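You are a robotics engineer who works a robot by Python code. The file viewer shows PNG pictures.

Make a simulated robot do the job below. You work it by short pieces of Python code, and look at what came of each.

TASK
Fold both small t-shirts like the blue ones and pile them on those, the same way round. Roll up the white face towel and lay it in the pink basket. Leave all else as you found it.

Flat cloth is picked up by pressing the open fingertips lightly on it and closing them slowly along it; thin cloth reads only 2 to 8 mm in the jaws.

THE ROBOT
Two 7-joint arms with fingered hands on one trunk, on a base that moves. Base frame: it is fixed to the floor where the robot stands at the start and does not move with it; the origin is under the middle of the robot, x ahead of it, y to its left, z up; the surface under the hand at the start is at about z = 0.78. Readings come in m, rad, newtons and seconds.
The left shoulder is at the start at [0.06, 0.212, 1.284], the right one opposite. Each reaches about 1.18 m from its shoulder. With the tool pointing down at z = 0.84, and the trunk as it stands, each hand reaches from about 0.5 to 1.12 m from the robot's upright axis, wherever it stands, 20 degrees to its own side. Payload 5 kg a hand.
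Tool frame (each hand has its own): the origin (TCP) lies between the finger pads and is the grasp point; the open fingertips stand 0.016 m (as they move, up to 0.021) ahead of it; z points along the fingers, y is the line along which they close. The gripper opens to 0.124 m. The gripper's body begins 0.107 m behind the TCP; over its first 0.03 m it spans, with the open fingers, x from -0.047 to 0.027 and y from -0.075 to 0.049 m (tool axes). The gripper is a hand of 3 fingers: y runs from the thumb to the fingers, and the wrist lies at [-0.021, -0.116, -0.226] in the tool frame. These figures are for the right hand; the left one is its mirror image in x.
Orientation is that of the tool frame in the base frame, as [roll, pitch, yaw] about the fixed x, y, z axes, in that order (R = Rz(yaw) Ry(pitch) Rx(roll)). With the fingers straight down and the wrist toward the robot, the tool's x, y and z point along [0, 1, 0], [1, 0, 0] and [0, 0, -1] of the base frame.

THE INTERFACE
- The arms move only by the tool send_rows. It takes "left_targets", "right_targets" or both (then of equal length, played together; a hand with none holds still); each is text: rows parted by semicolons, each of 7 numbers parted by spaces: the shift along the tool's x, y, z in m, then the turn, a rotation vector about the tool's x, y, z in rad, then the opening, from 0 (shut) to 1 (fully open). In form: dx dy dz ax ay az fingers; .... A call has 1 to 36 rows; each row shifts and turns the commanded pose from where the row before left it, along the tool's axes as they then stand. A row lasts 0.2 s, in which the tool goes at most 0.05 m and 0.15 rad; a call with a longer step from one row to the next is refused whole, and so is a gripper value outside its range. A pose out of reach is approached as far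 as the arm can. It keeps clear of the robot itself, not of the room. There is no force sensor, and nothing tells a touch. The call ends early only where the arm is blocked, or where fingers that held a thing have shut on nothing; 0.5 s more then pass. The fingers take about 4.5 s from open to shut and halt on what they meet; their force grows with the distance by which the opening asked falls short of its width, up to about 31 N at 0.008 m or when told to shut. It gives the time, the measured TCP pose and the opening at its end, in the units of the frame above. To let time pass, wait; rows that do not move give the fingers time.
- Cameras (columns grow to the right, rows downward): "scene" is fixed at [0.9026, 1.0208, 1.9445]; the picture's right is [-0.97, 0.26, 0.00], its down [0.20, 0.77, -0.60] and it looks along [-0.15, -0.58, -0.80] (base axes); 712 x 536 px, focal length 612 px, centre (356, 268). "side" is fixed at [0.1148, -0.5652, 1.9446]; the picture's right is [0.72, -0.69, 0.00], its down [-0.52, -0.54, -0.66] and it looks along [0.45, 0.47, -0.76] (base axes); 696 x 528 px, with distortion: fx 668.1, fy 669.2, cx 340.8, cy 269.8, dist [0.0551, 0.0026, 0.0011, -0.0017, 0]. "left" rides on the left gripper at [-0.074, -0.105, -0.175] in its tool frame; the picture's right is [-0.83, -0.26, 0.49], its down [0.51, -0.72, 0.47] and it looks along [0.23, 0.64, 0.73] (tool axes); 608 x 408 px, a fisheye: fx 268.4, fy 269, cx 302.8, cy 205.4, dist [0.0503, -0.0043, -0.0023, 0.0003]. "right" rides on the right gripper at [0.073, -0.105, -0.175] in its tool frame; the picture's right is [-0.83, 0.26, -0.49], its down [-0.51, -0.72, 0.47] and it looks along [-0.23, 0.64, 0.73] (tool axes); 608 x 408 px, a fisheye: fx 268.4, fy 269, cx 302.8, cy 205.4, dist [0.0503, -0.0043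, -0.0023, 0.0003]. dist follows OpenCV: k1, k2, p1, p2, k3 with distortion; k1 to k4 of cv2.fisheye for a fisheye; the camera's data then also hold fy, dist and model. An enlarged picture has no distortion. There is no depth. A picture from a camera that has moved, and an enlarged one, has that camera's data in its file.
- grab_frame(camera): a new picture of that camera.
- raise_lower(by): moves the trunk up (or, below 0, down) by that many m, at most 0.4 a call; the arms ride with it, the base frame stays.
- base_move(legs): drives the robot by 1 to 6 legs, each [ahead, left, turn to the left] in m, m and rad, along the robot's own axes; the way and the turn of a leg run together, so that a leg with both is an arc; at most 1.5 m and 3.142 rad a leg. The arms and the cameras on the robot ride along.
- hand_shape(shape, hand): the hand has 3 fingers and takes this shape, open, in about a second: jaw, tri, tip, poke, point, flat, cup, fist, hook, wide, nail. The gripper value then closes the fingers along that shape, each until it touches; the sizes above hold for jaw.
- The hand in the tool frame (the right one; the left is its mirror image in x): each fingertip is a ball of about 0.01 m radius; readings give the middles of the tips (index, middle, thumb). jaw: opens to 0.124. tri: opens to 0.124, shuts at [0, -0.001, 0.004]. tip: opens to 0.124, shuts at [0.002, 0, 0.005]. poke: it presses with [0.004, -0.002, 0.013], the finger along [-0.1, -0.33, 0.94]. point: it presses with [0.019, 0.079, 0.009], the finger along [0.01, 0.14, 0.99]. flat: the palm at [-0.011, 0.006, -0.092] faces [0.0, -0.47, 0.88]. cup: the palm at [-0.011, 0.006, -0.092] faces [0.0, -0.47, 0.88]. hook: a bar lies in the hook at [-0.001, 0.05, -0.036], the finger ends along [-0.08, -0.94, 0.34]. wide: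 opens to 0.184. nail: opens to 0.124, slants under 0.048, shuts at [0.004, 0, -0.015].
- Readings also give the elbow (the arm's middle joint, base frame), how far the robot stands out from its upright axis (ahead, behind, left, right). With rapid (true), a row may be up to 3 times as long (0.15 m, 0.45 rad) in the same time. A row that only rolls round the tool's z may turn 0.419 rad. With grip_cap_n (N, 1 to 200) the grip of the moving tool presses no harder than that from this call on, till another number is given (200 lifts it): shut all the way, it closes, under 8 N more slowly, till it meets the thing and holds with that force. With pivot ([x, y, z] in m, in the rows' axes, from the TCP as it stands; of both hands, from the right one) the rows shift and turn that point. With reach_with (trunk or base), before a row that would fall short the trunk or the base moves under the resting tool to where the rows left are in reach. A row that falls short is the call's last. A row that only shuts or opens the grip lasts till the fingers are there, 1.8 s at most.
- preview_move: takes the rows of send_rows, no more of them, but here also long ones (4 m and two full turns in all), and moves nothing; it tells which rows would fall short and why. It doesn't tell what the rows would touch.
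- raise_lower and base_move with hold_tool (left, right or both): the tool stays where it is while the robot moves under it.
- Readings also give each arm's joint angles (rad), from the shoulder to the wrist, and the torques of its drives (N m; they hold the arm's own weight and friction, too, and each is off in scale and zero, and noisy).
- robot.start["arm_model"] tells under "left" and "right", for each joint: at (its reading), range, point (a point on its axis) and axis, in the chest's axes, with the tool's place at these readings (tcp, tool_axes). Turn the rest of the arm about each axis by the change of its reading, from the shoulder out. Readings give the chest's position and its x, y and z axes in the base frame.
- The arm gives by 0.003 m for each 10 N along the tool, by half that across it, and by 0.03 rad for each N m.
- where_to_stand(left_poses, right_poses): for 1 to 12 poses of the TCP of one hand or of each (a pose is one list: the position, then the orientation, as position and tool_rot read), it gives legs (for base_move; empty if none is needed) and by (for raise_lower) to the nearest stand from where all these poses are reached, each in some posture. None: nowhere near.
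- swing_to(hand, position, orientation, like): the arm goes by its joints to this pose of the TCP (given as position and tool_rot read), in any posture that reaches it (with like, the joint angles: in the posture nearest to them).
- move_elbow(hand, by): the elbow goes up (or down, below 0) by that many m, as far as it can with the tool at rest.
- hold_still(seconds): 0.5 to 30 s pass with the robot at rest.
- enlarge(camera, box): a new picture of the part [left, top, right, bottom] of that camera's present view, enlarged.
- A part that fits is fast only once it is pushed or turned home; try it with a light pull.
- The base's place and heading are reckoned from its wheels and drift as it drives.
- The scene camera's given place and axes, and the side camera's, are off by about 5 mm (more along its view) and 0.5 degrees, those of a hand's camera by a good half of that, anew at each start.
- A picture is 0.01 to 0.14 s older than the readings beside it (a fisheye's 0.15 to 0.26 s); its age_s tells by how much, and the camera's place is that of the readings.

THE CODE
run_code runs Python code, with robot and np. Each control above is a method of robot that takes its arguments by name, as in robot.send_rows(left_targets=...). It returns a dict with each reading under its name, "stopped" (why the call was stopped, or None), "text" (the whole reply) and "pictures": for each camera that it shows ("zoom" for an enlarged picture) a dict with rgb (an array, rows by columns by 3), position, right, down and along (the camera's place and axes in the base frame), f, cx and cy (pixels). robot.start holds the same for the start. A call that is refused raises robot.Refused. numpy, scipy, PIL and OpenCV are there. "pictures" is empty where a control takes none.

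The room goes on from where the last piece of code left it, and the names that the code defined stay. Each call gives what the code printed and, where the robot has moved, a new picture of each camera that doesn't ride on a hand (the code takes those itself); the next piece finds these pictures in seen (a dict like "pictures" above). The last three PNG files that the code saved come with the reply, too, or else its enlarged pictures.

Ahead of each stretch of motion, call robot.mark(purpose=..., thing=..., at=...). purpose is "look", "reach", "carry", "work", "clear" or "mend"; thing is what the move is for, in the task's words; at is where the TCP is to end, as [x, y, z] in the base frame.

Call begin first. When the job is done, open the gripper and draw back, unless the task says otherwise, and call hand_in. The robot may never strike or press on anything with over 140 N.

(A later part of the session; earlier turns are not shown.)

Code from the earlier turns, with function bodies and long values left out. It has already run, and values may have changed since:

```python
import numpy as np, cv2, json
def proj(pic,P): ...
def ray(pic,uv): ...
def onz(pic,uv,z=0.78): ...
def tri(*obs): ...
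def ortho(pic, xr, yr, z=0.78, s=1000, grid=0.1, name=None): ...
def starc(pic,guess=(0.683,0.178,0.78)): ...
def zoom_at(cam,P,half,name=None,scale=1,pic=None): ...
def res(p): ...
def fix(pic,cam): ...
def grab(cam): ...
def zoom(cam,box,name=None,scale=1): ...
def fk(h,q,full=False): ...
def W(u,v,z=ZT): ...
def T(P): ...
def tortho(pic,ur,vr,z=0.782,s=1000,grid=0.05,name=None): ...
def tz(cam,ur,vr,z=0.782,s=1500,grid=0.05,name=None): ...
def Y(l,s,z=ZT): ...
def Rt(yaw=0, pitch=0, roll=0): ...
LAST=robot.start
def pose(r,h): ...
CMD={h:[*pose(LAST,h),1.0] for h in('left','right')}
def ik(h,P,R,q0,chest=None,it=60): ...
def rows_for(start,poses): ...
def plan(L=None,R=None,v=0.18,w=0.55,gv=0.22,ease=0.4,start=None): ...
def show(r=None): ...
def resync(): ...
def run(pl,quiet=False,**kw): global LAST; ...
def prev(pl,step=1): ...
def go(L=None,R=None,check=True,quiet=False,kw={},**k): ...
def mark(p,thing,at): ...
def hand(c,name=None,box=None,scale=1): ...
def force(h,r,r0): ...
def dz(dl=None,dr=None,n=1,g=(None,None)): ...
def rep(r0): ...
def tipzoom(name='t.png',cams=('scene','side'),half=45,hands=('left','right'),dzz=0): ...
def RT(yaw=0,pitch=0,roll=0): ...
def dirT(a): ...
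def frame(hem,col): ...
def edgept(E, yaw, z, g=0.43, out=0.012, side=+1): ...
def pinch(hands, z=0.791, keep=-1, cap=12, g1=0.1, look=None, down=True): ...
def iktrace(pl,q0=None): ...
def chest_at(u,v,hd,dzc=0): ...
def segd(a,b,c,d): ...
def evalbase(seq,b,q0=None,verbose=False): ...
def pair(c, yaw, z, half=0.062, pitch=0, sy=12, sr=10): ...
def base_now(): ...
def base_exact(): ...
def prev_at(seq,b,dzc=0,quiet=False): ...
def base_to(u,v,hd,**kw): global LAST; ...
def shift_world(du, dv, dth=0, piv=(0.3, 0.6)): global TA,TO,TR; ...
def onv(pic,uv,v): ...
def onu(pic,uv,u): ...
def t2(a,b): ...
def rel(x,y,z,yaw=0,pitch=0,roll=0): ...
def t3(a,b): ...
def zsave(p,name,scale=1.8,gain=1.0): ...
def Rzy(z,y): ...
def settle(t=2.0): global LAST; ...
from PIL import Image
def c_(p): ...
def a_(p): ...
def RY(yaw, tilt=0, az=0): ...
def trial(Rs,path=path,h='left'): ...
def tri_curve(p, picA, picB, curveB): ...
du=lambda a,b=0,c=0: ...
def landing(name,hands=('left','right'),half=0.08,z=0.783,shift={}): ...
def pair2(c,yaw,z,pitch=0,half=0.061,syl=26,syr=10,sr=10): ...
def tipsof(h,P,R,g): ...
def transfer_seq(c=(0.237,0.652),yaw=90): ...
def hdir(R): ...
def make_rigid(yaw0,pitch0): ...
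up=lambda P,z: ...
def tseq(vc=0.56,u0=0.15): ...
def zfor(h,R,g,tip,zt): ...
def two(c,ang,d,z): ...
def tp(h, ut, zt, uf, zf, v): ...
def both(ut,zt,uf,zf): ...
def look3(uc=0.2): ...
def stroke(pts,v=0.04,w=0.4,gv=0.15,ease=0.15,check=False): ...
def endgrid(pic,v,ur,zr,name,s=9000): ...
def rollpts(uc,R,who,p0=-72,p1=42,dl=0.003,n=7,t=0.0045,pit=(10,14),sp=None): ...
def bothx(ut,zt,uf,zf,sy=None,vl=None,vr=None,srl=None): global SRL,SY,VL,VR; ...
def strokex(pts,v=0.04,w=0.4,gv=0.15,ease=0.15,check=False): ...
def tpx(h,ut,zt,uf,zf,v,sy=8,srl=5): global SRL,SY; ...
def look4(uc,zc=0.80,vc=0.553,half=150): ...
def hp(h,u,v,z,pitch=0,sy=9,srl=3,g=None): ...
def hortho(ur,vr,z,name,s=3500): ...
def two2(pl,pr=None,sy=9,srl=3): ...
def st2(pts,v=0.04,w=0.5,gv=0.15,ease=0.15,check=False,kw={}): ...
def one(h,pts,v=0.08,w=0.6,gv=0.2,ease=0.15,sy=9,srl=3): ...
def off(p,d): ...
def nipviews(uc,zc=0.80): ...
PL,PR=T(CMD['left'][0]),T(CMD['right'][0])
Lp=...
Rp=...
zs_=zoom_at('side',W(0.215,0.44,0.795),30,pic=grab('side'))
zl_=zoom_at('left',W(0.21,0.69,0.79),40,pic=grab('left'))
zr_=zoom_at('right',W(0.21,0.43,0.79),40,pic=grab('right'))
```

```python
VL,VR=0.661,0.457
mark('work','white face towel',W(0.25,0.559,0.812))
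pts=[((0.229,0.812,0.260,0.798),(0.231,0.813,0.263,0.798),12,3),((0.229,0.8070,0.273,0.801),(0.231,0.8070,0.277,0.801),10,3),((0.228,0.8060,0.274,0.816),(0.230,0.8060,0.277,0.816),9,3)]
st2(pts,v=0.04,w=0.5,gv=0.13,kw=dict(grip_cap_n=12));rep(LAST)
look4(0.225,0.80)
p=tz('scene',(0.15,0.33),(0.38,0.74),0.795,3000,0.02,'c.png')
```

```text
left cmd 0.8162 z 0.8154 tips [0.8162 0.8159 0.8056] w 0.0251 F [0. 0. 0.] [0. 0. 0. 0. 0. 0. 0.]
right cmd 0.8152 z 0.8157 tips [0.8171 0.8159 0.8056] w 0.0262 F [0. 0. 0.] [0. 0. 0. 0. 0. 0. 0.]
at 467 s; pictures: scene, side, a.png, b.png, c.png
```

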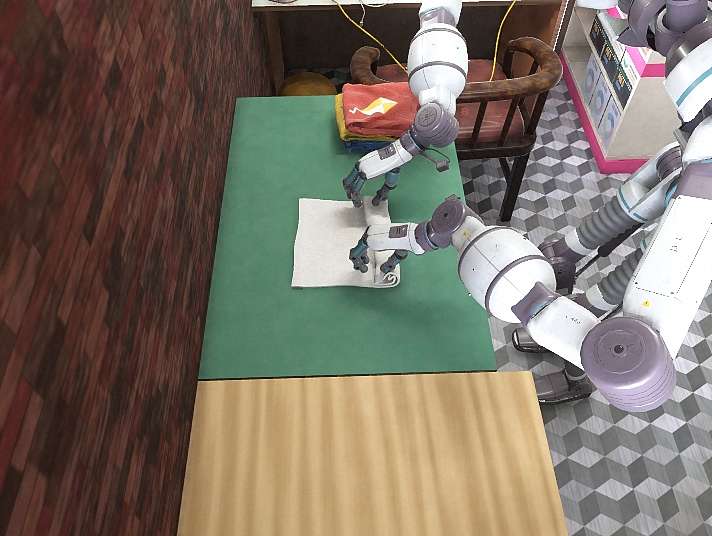

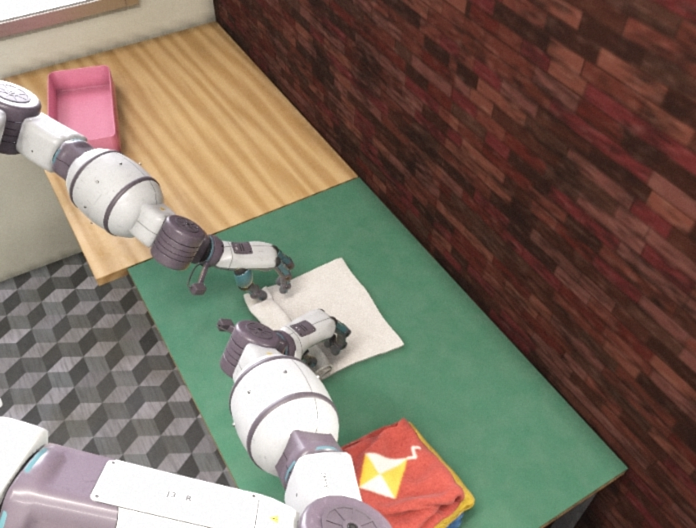

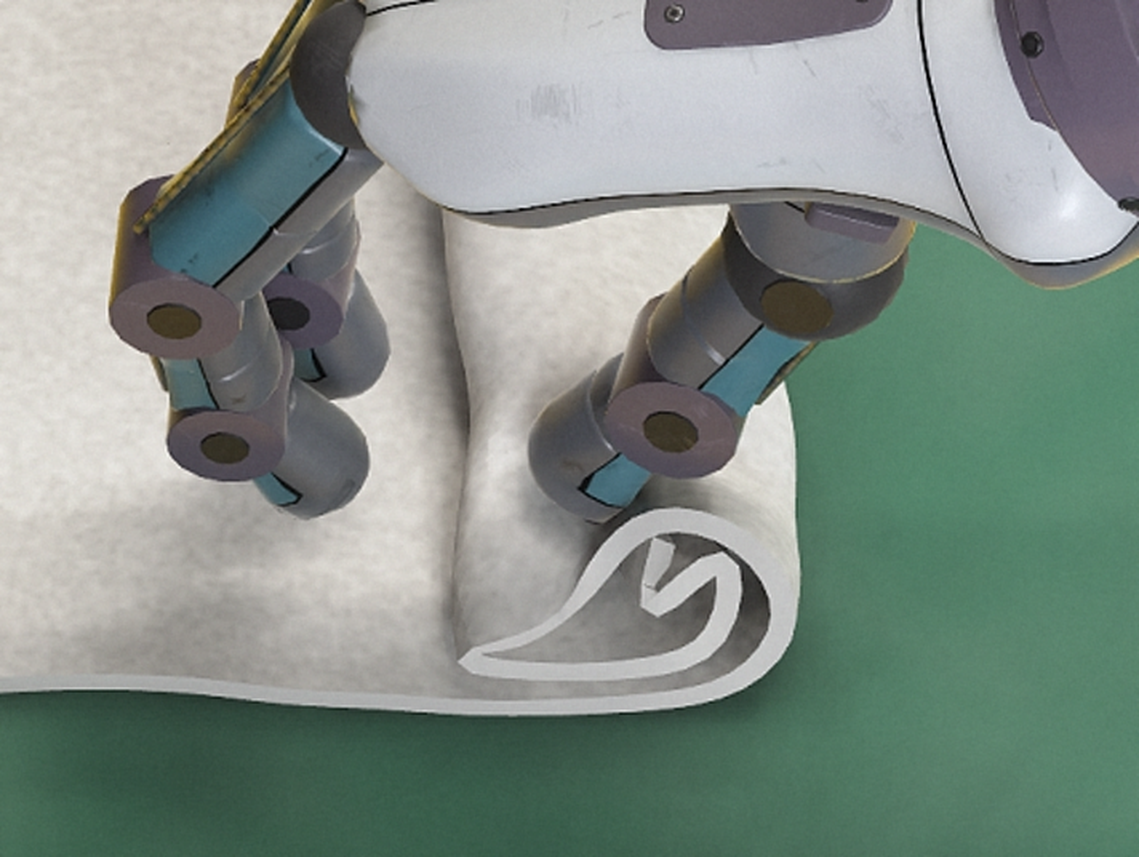

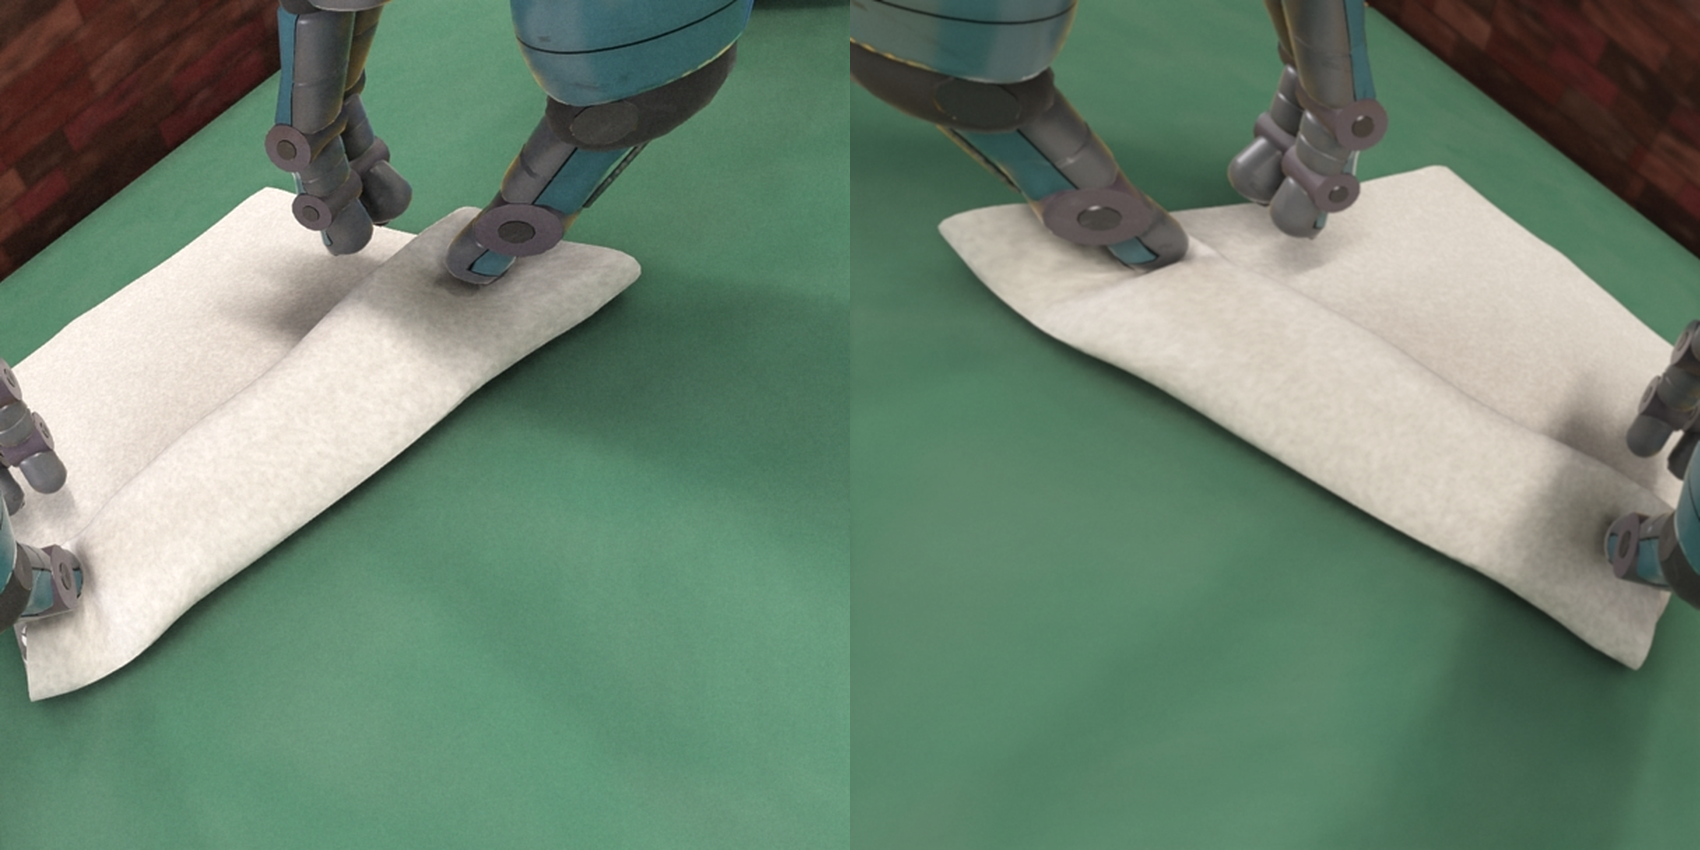

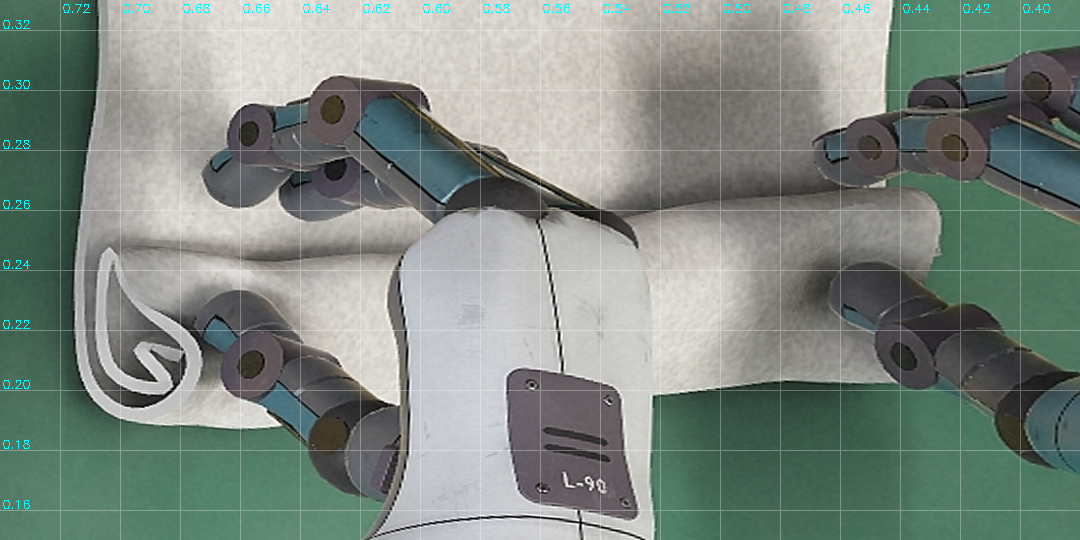

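```python
mark('reach','white face towel',W(0.20,VL,0.813))
one('left',[(0.222,0.826,0.270,0.824),(0.192,0.829,0.243,0.826),(0.174,0.822,0.229,0.817),(0.171,0.808,0.228,0.8040)],v=[0.08,0.10,0.08,0.05])
mark('reach','white face towel',W(0.215,VR,0.813))
one('right',[(0.226,0.822,0.275,0.822),(0.203,0.825,0.254,0.823),(0.188,0.819,0.243,0.816),(0.185,0.808,0.242,0.8030)],v=[0.08,0.10,0.08,0.05])
rep(LAST);look4(0.215,0.80)
hortho((0.15,0.29),(0.39,0.73),0.792,'c.png')
```

```text
left cmd 0.8115 z 0.8105 tips [0.8051 0.8048 0.808 ] w 0.0348 F [0. 0. 0.] [0. 0. 0. 0. 0. 0. 0.]
right cmd 0.8100 z 0.8111 tips [0.8068 0.804  0.8079] w 0.0362 F [0. 0. 0.] [0. 0. 0. 0. 0. 0. 0.]
at 471 s; pictures: scene, side, a.png, b.png, c.png
```

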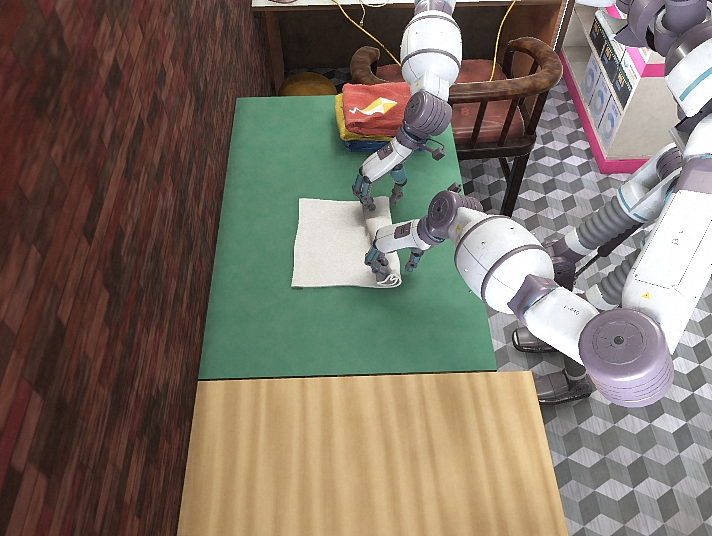

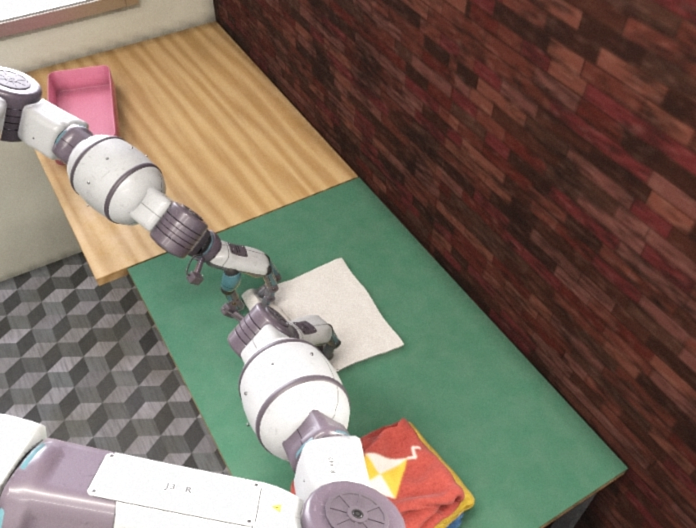

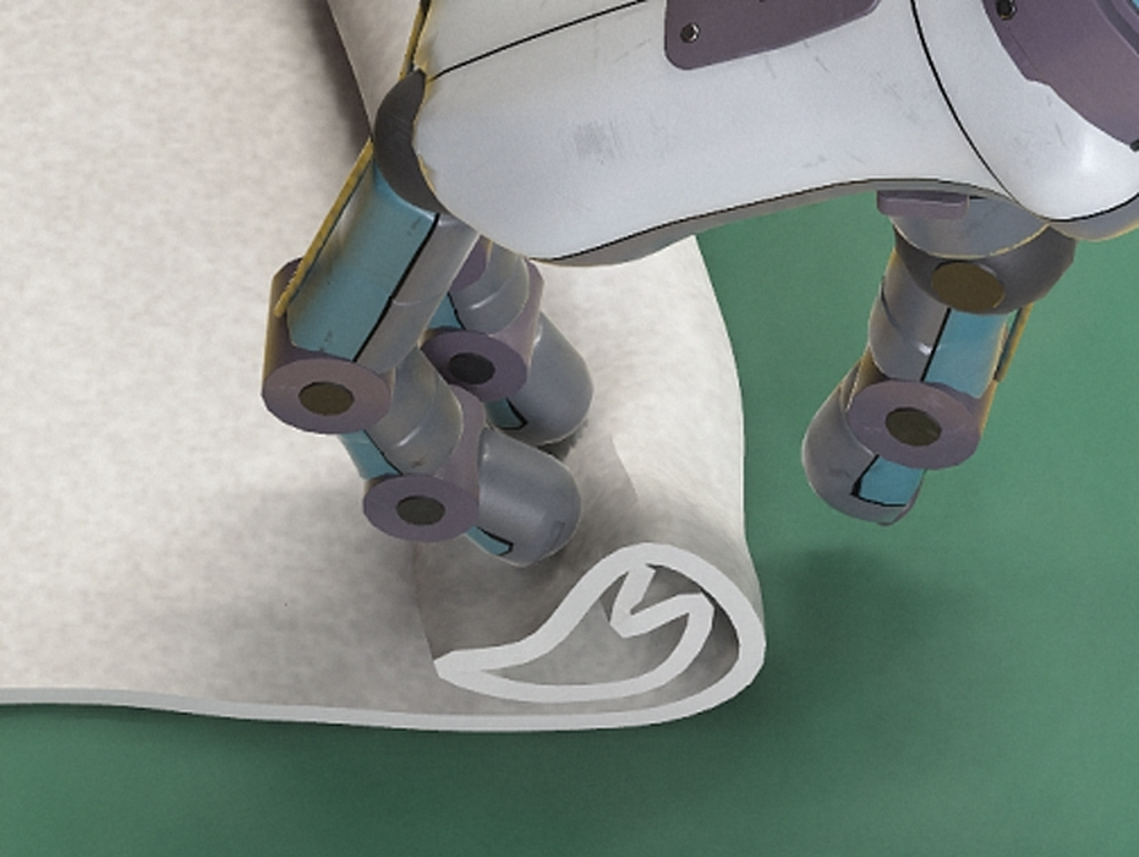

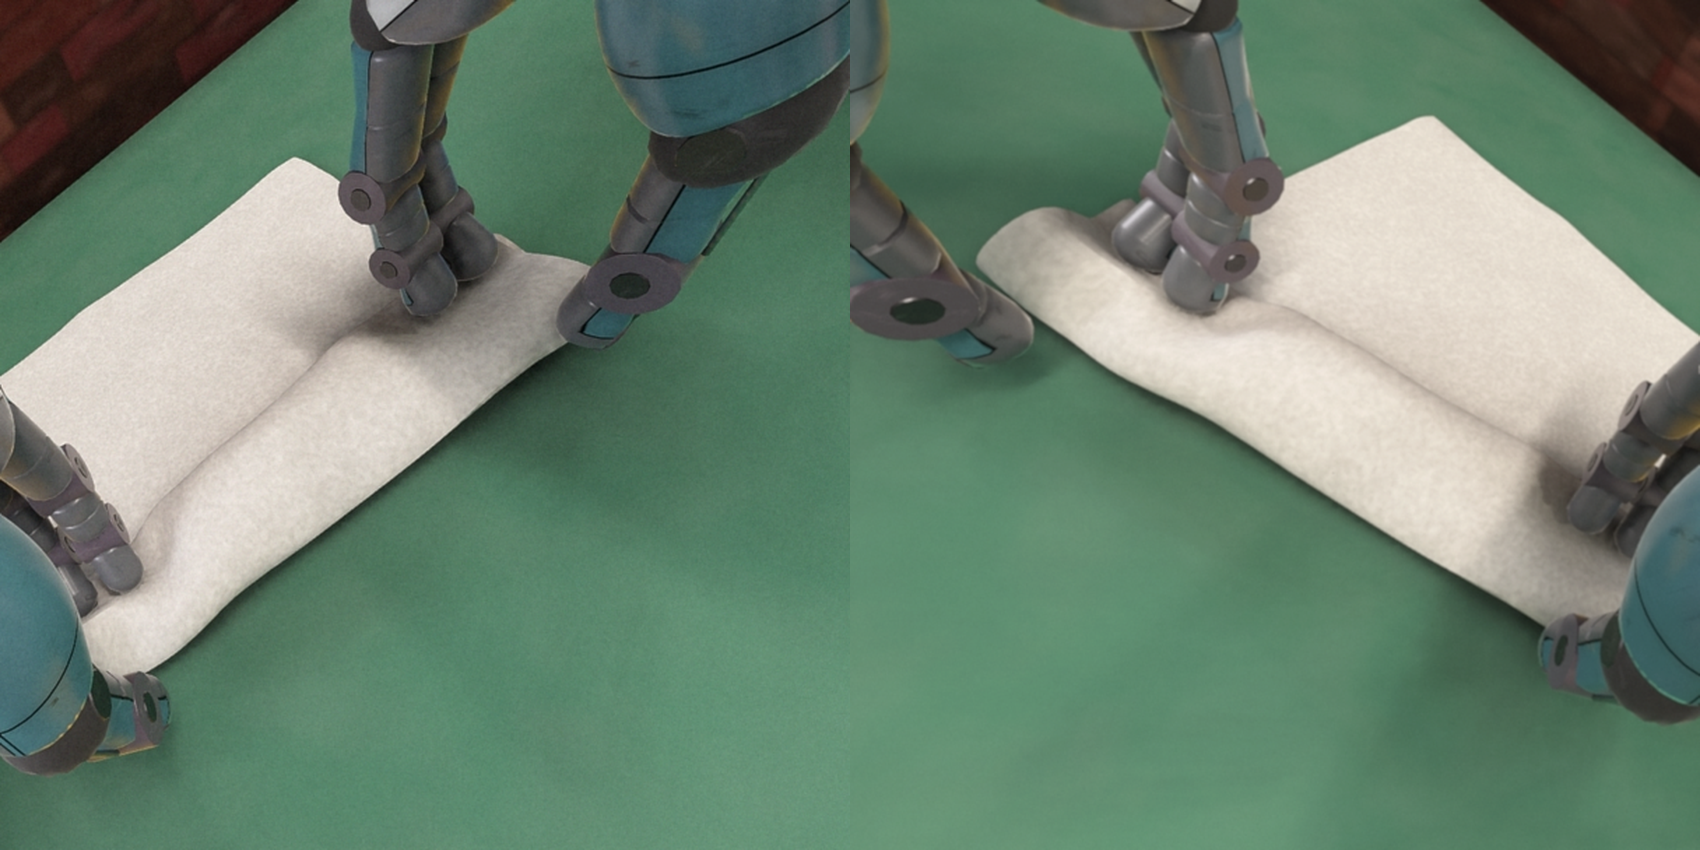

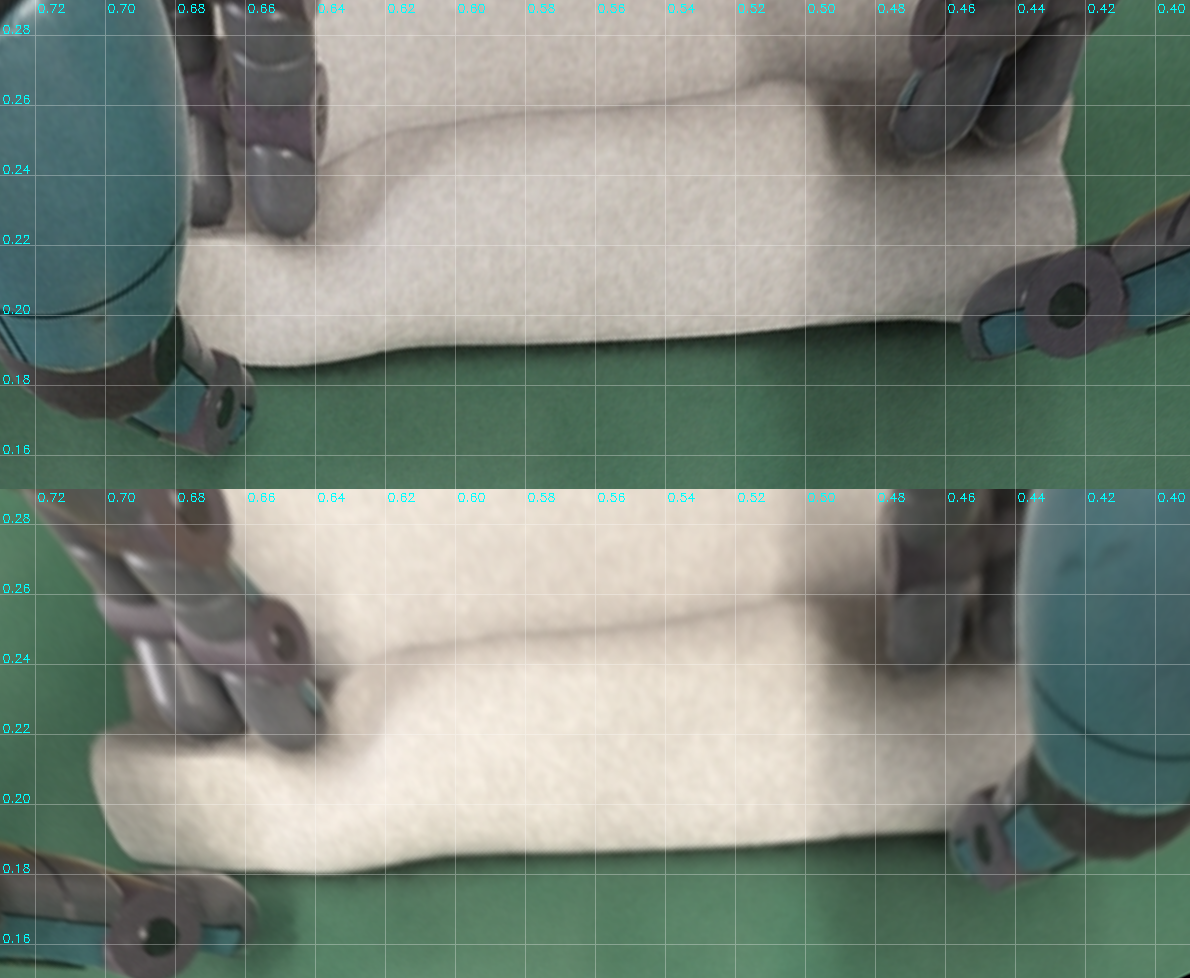

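```python
mark('work','white face towel',W(0.222,0.559,0.805))
fl=(0.228,0.8030);fr=(0.242,0.8025)
pts=[((a,z)+fl,(b,z)+fr) for a,b,z in[(0.168,0.177,0.797),(0.170,0.179,0.7882),(0.183,0.194,0.7885),(0.194,0.207,0.7935),(0.202,0.216,0.7995)]]
st2(pts,v=0.035,gv=0.12,w=0.45);rep(LAST)
look4(0.22,0.80);nipviews(0.22,0.805)
```

```text
left cmd 0.8065 z 0.8053 tips [0.8053 0.8038 0.8021] w 0.0186 F [0. 0. 0.] [0. 0. 0. 0. 0. 0. 0.]
right cmd 0.8053 z 0.8054 tips [0.8043 0.8052 0.802 ] w 0.0135 F [0. 0. 0.] [0. 0. 0. 0. 0. 0. 0.]
at 475 s; pictures: scene, side, a.png, b.png, c.png
```

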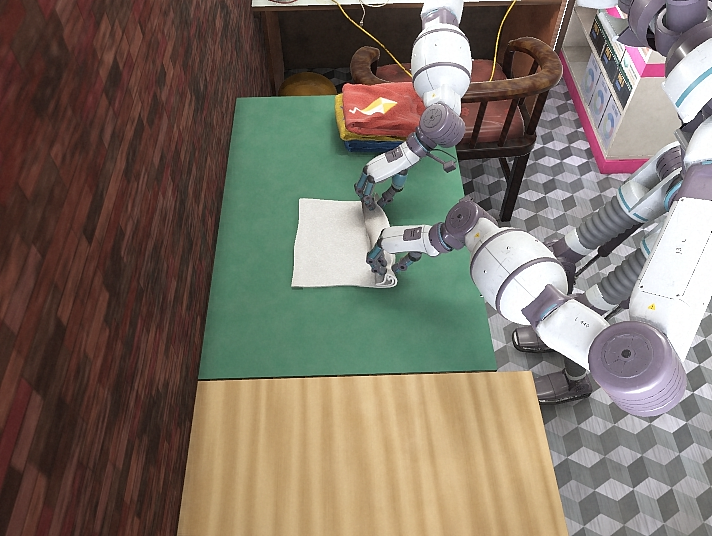

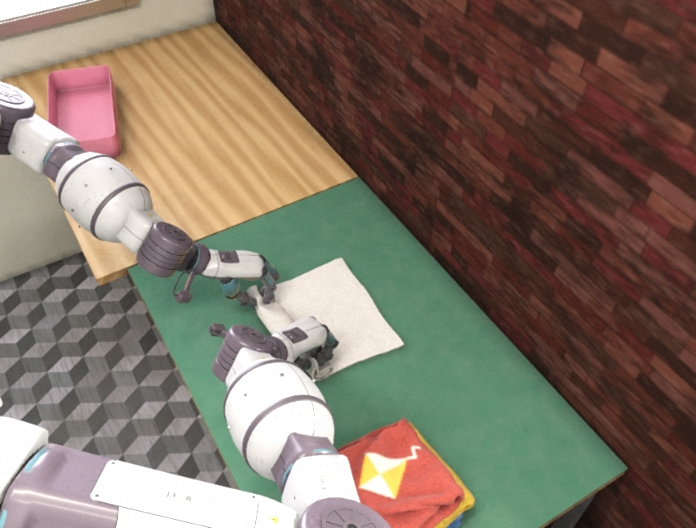

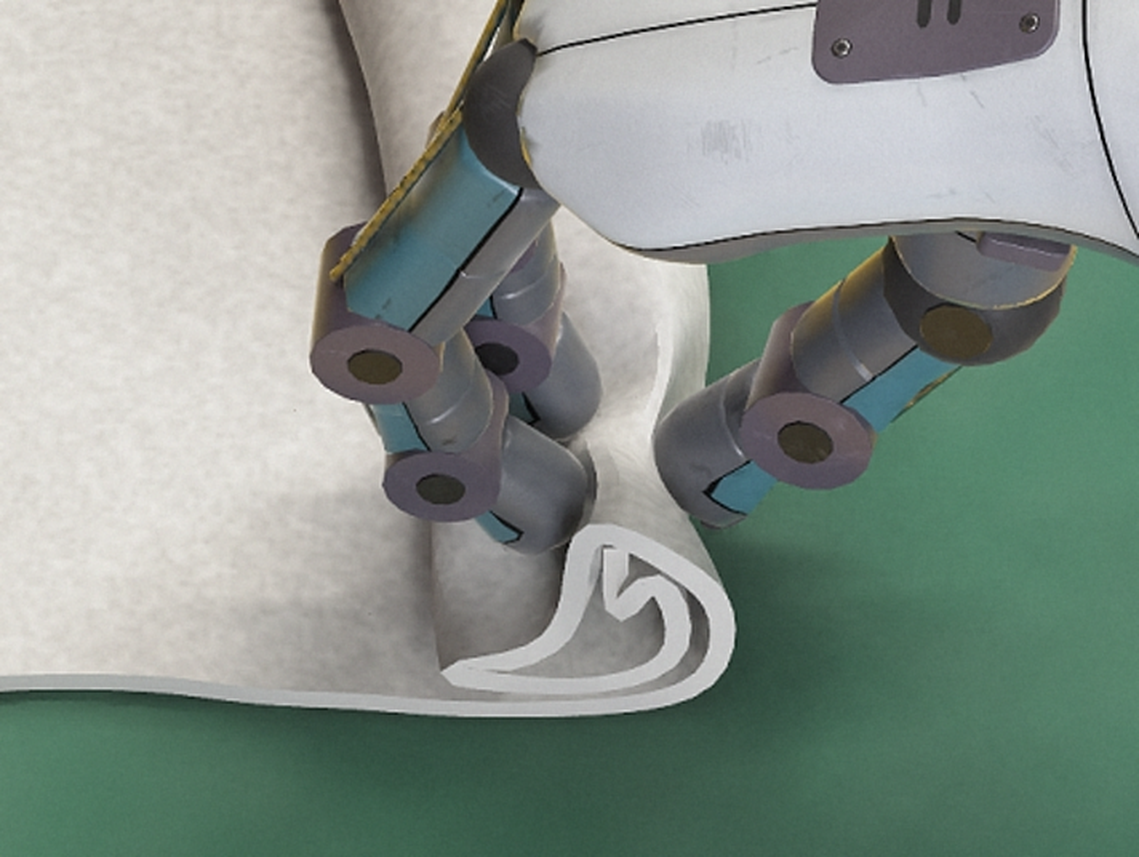

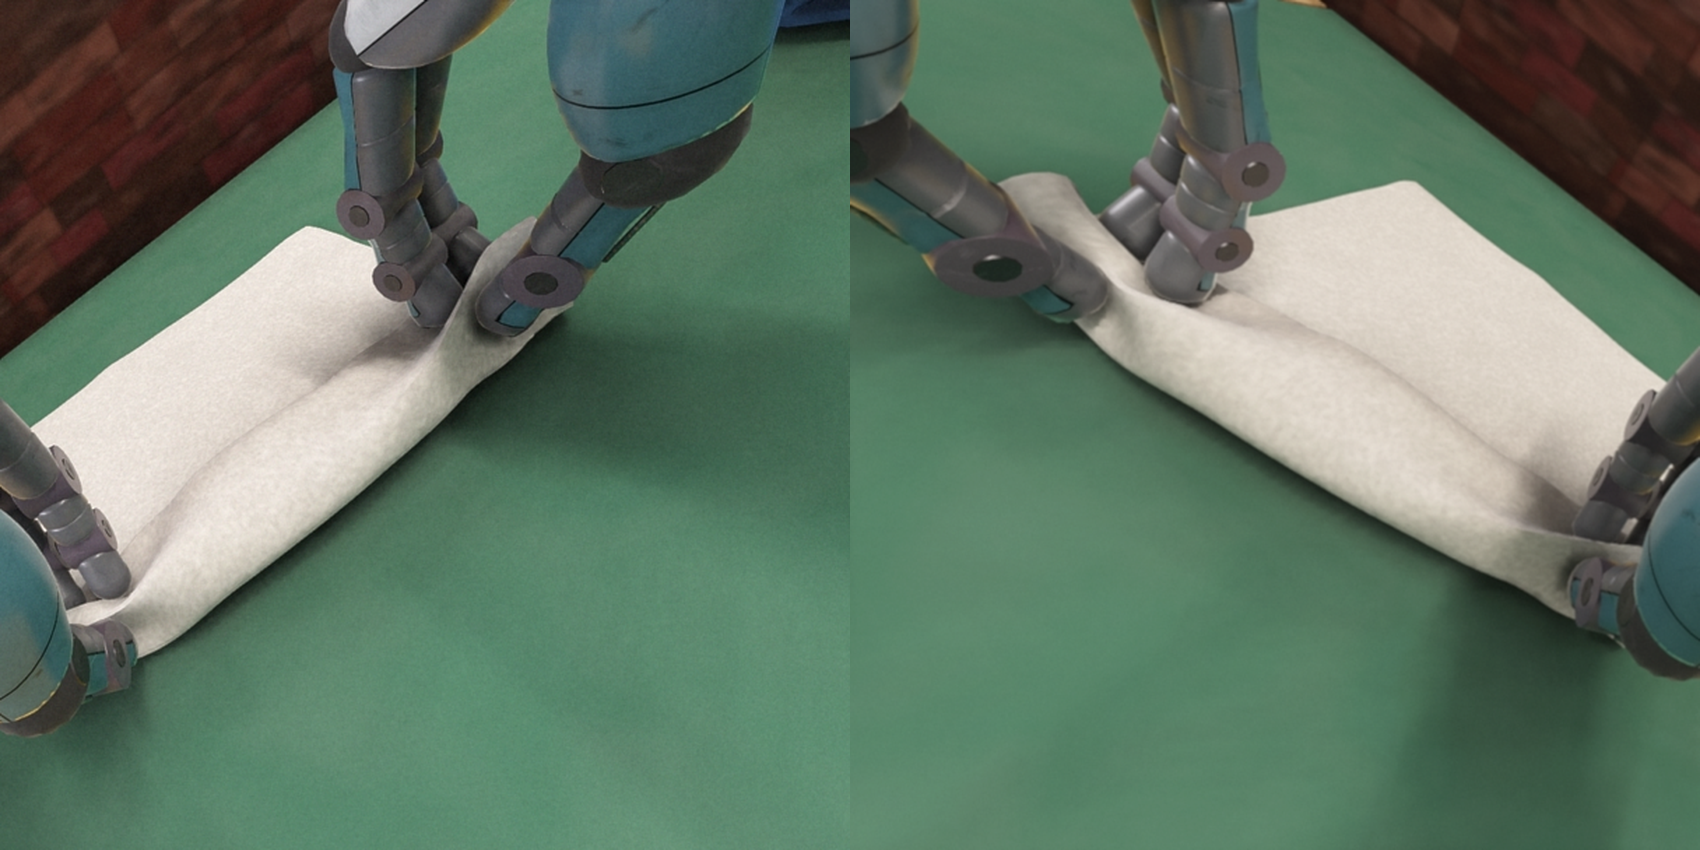

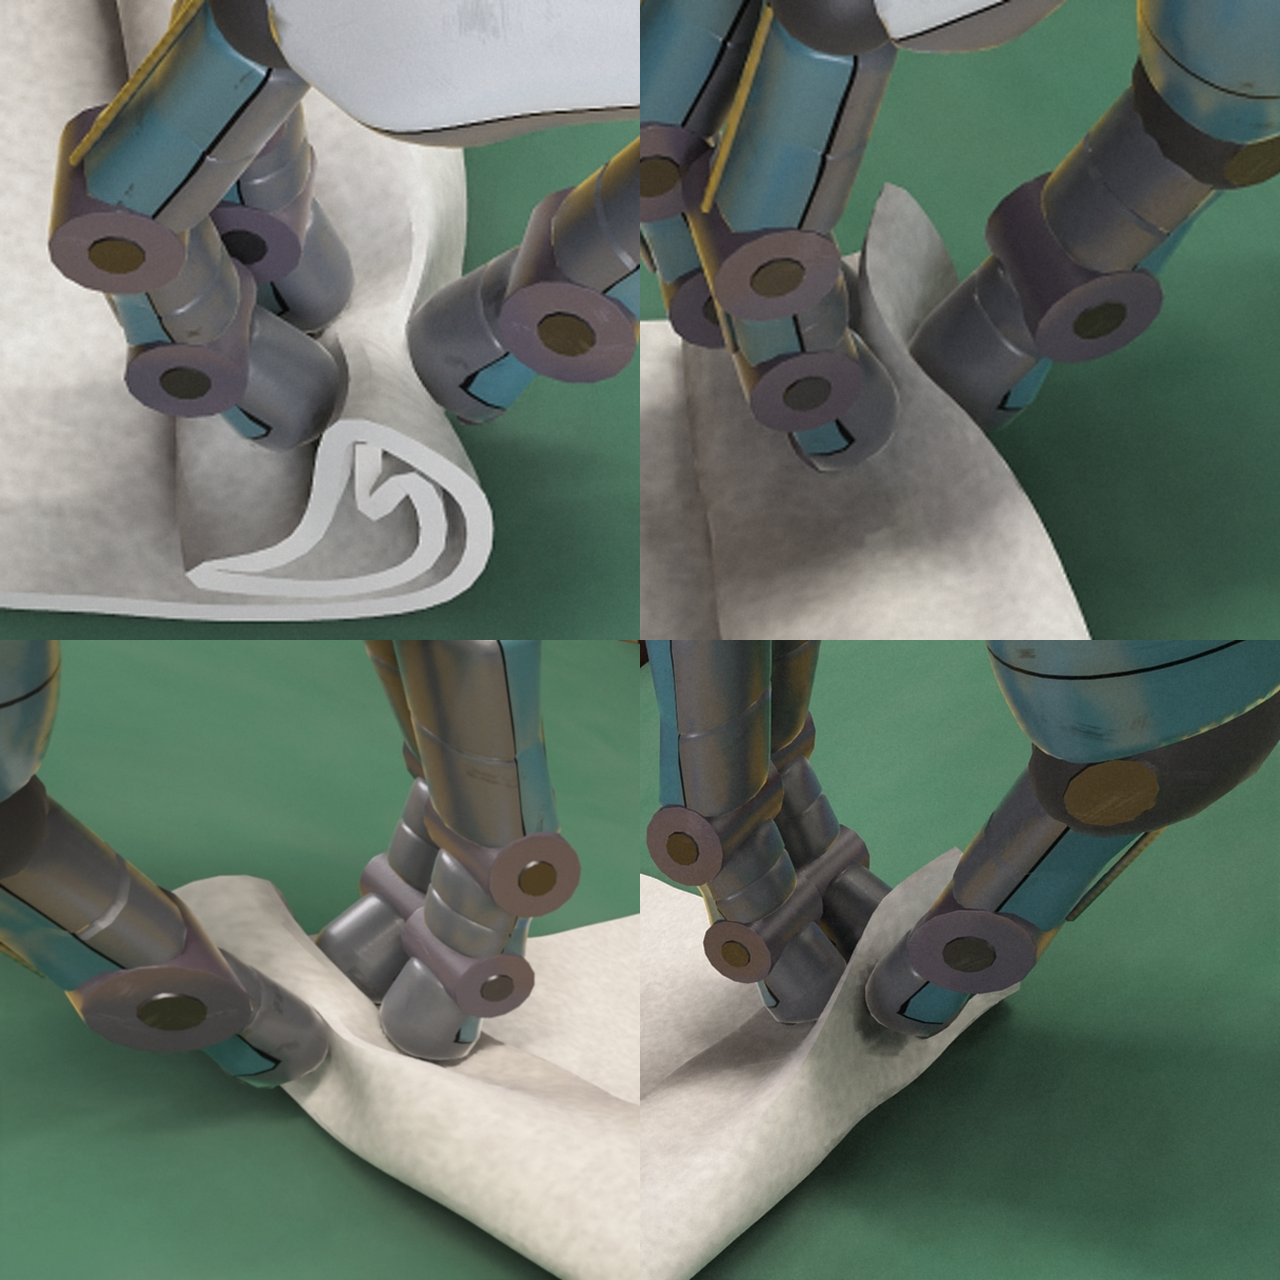

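```python
PL,PR=T(CMD['left'][0]),T(CMD['right'][0]);print(PL,PR)
mark('work','white face towel',W(0.298,0.559,0.813))
Lp=[hp('left',0.217,0.661,0.815,5,9,3,0.0),hp('left',0.230,0.663,0.828,-12,11,3,0.0),hp('left',0.248,0.663,0.832,-30,13,3,0.0),hp('left',0.272,0.663,0.827,-37,14,3,0.0),hp('left',0.291,0.663,0.814,-37,14,3,0.0)]
Rp=[hp('right',0.232,0.457,0.815,5,9,3,0.0),hp('right',0.246,0.455,0.831,-12,11,3,0.0),hp('right',0.264,0.455,0.836,-30,12,3,0.0),hp('right',0.287,0.455,0.830,-37,12,3,0.0),hp('right',0.305,0.455,0.814,-37,12,3,0.0)]
go(Lp,Rp,v=0.045,w=0.5,ease=0.2,quiet=True,check=True,kw=dict(grip_cap_n=9));rep(LAST)
look4(0.275,0.80)
zs_=zoom_at('side',W(0.28,0.44,0.795),30,pic=grab('side')); zsave(zs_,'c.png',1.3,1.0)
```

```text
[0.21389471 0.661      0.80650892] [0.22897084 0.457      0.80528708]
14 rows; every row is in reach
left cmd 0.8140 z 0.8126 tips [0.8049 0.7978 0.8178] w 0.0135 F [0. 0. 0.] [0. 0. 0. 0. 0. 0. 0.]
right cmd 0.8140 z 0.8144 tips [0.8051 0.8019 0.8188] w 0.0086 F [0. 0. 0.] [0. 0. 0. 0. 0. 0. 0.]
at 478 s; pictures: scene, side, a.png, b.png, c.png
```

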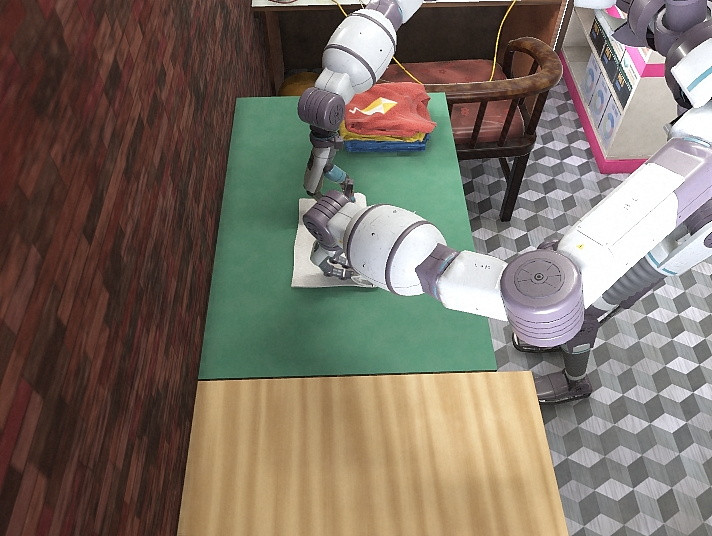

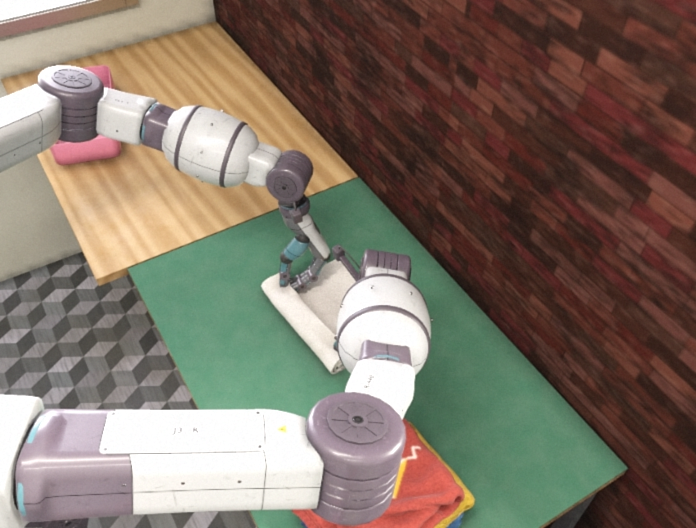

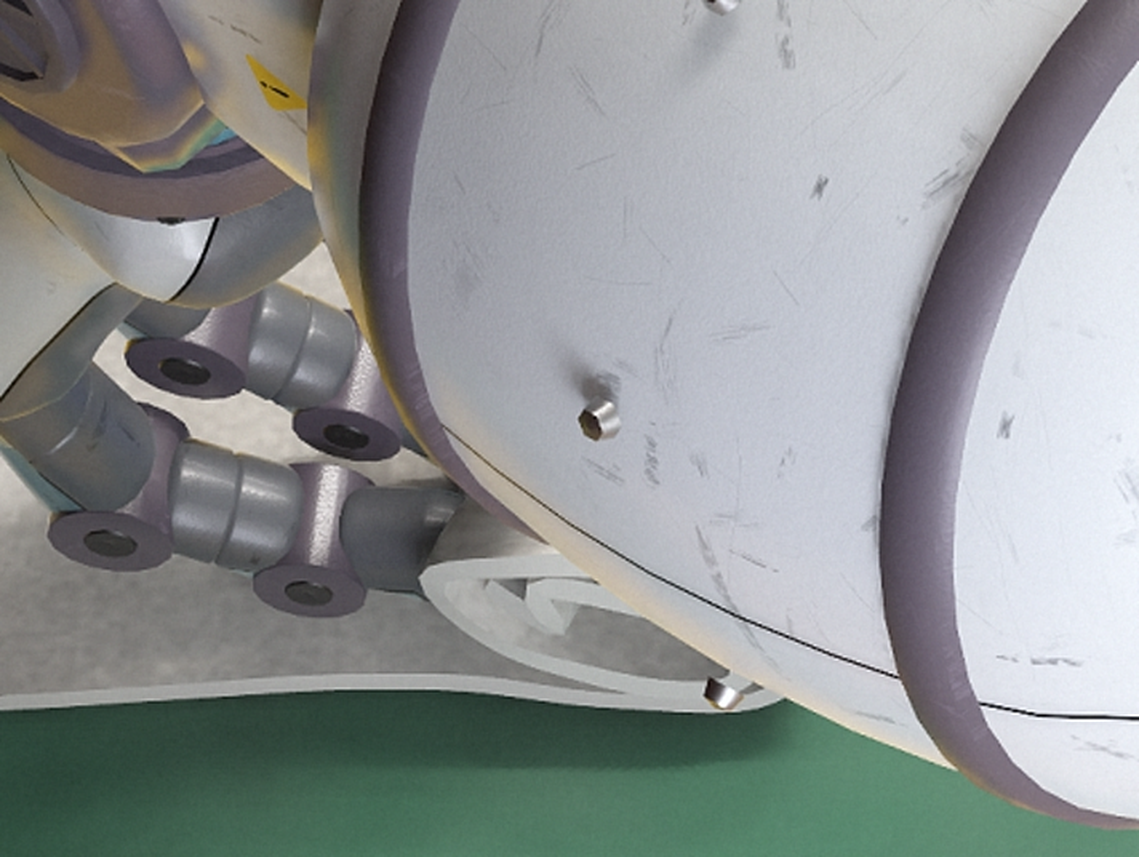

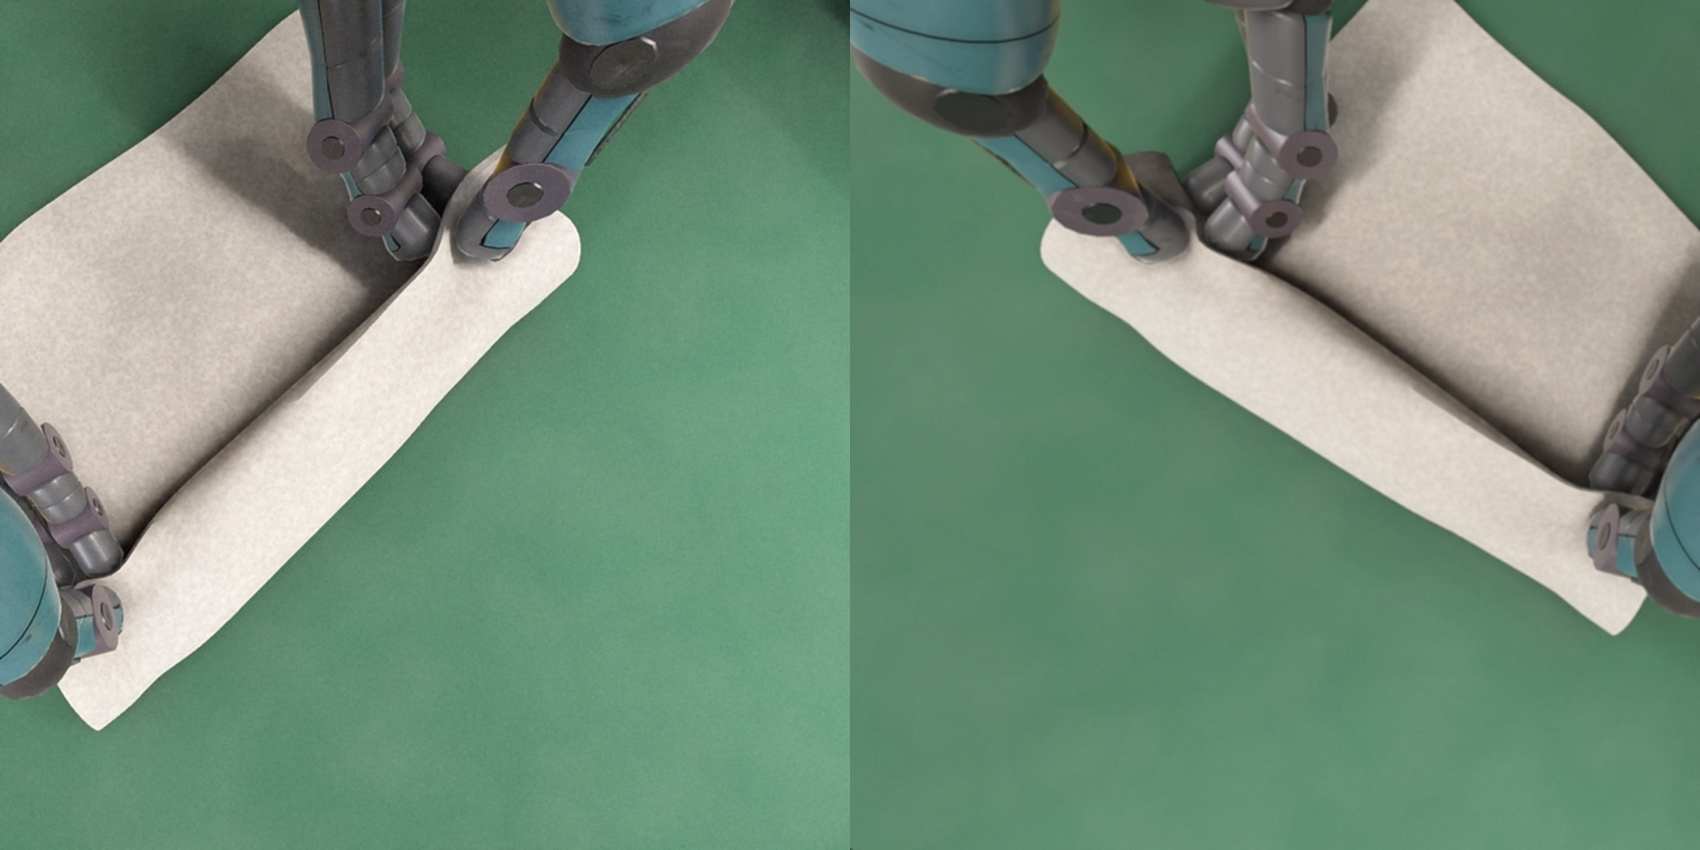

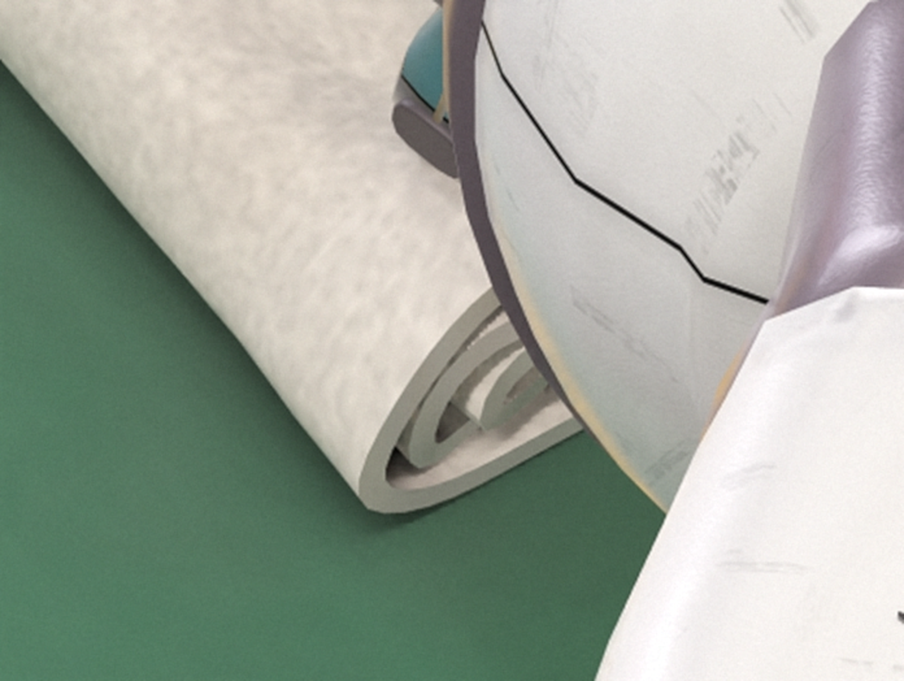

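```python
VL,VR=0.662,0.456
mark('work','white face towel',W(0.305,0.559,0.815))
pts=[((0.279,0.816,0.313,0.800),(0.293,0.816,0.326,0.801),12,3),((0.279,0.8115,0.328,0.804),(0.293,0.8115,0.342,0.804),10,3),((0.278,0.8105,0.329,0.820),(0.292,0.8105,0.343,0.820),9,3)]
st2(pts,v=0.045,w=0.55,gv=0.15,kw=dict(grip_cap_n=12));rep(LAST)
look4(0.28,0.80)
p=tz('scene',(0.20,0.46),(0.38,0.74),0.795,3000,0.02,'c.png')
```

```text
left cmd 0.8205 z 0.8199 tips [0.821  0.8203 0.8099] w 0.0305 F [0. 0. 0.] [0. 0. 0. 0. 0. 0. 0.]
right cmd 0.8195 z 0.8199 tips [0.8204 0.8199 0.8115] w 0.0321 F [0. 0. 0.] [0. 0. 0. 0. 0. 0. 0.]
at 481 s; pictures: scene, side, a.png, b.png, c.png
```

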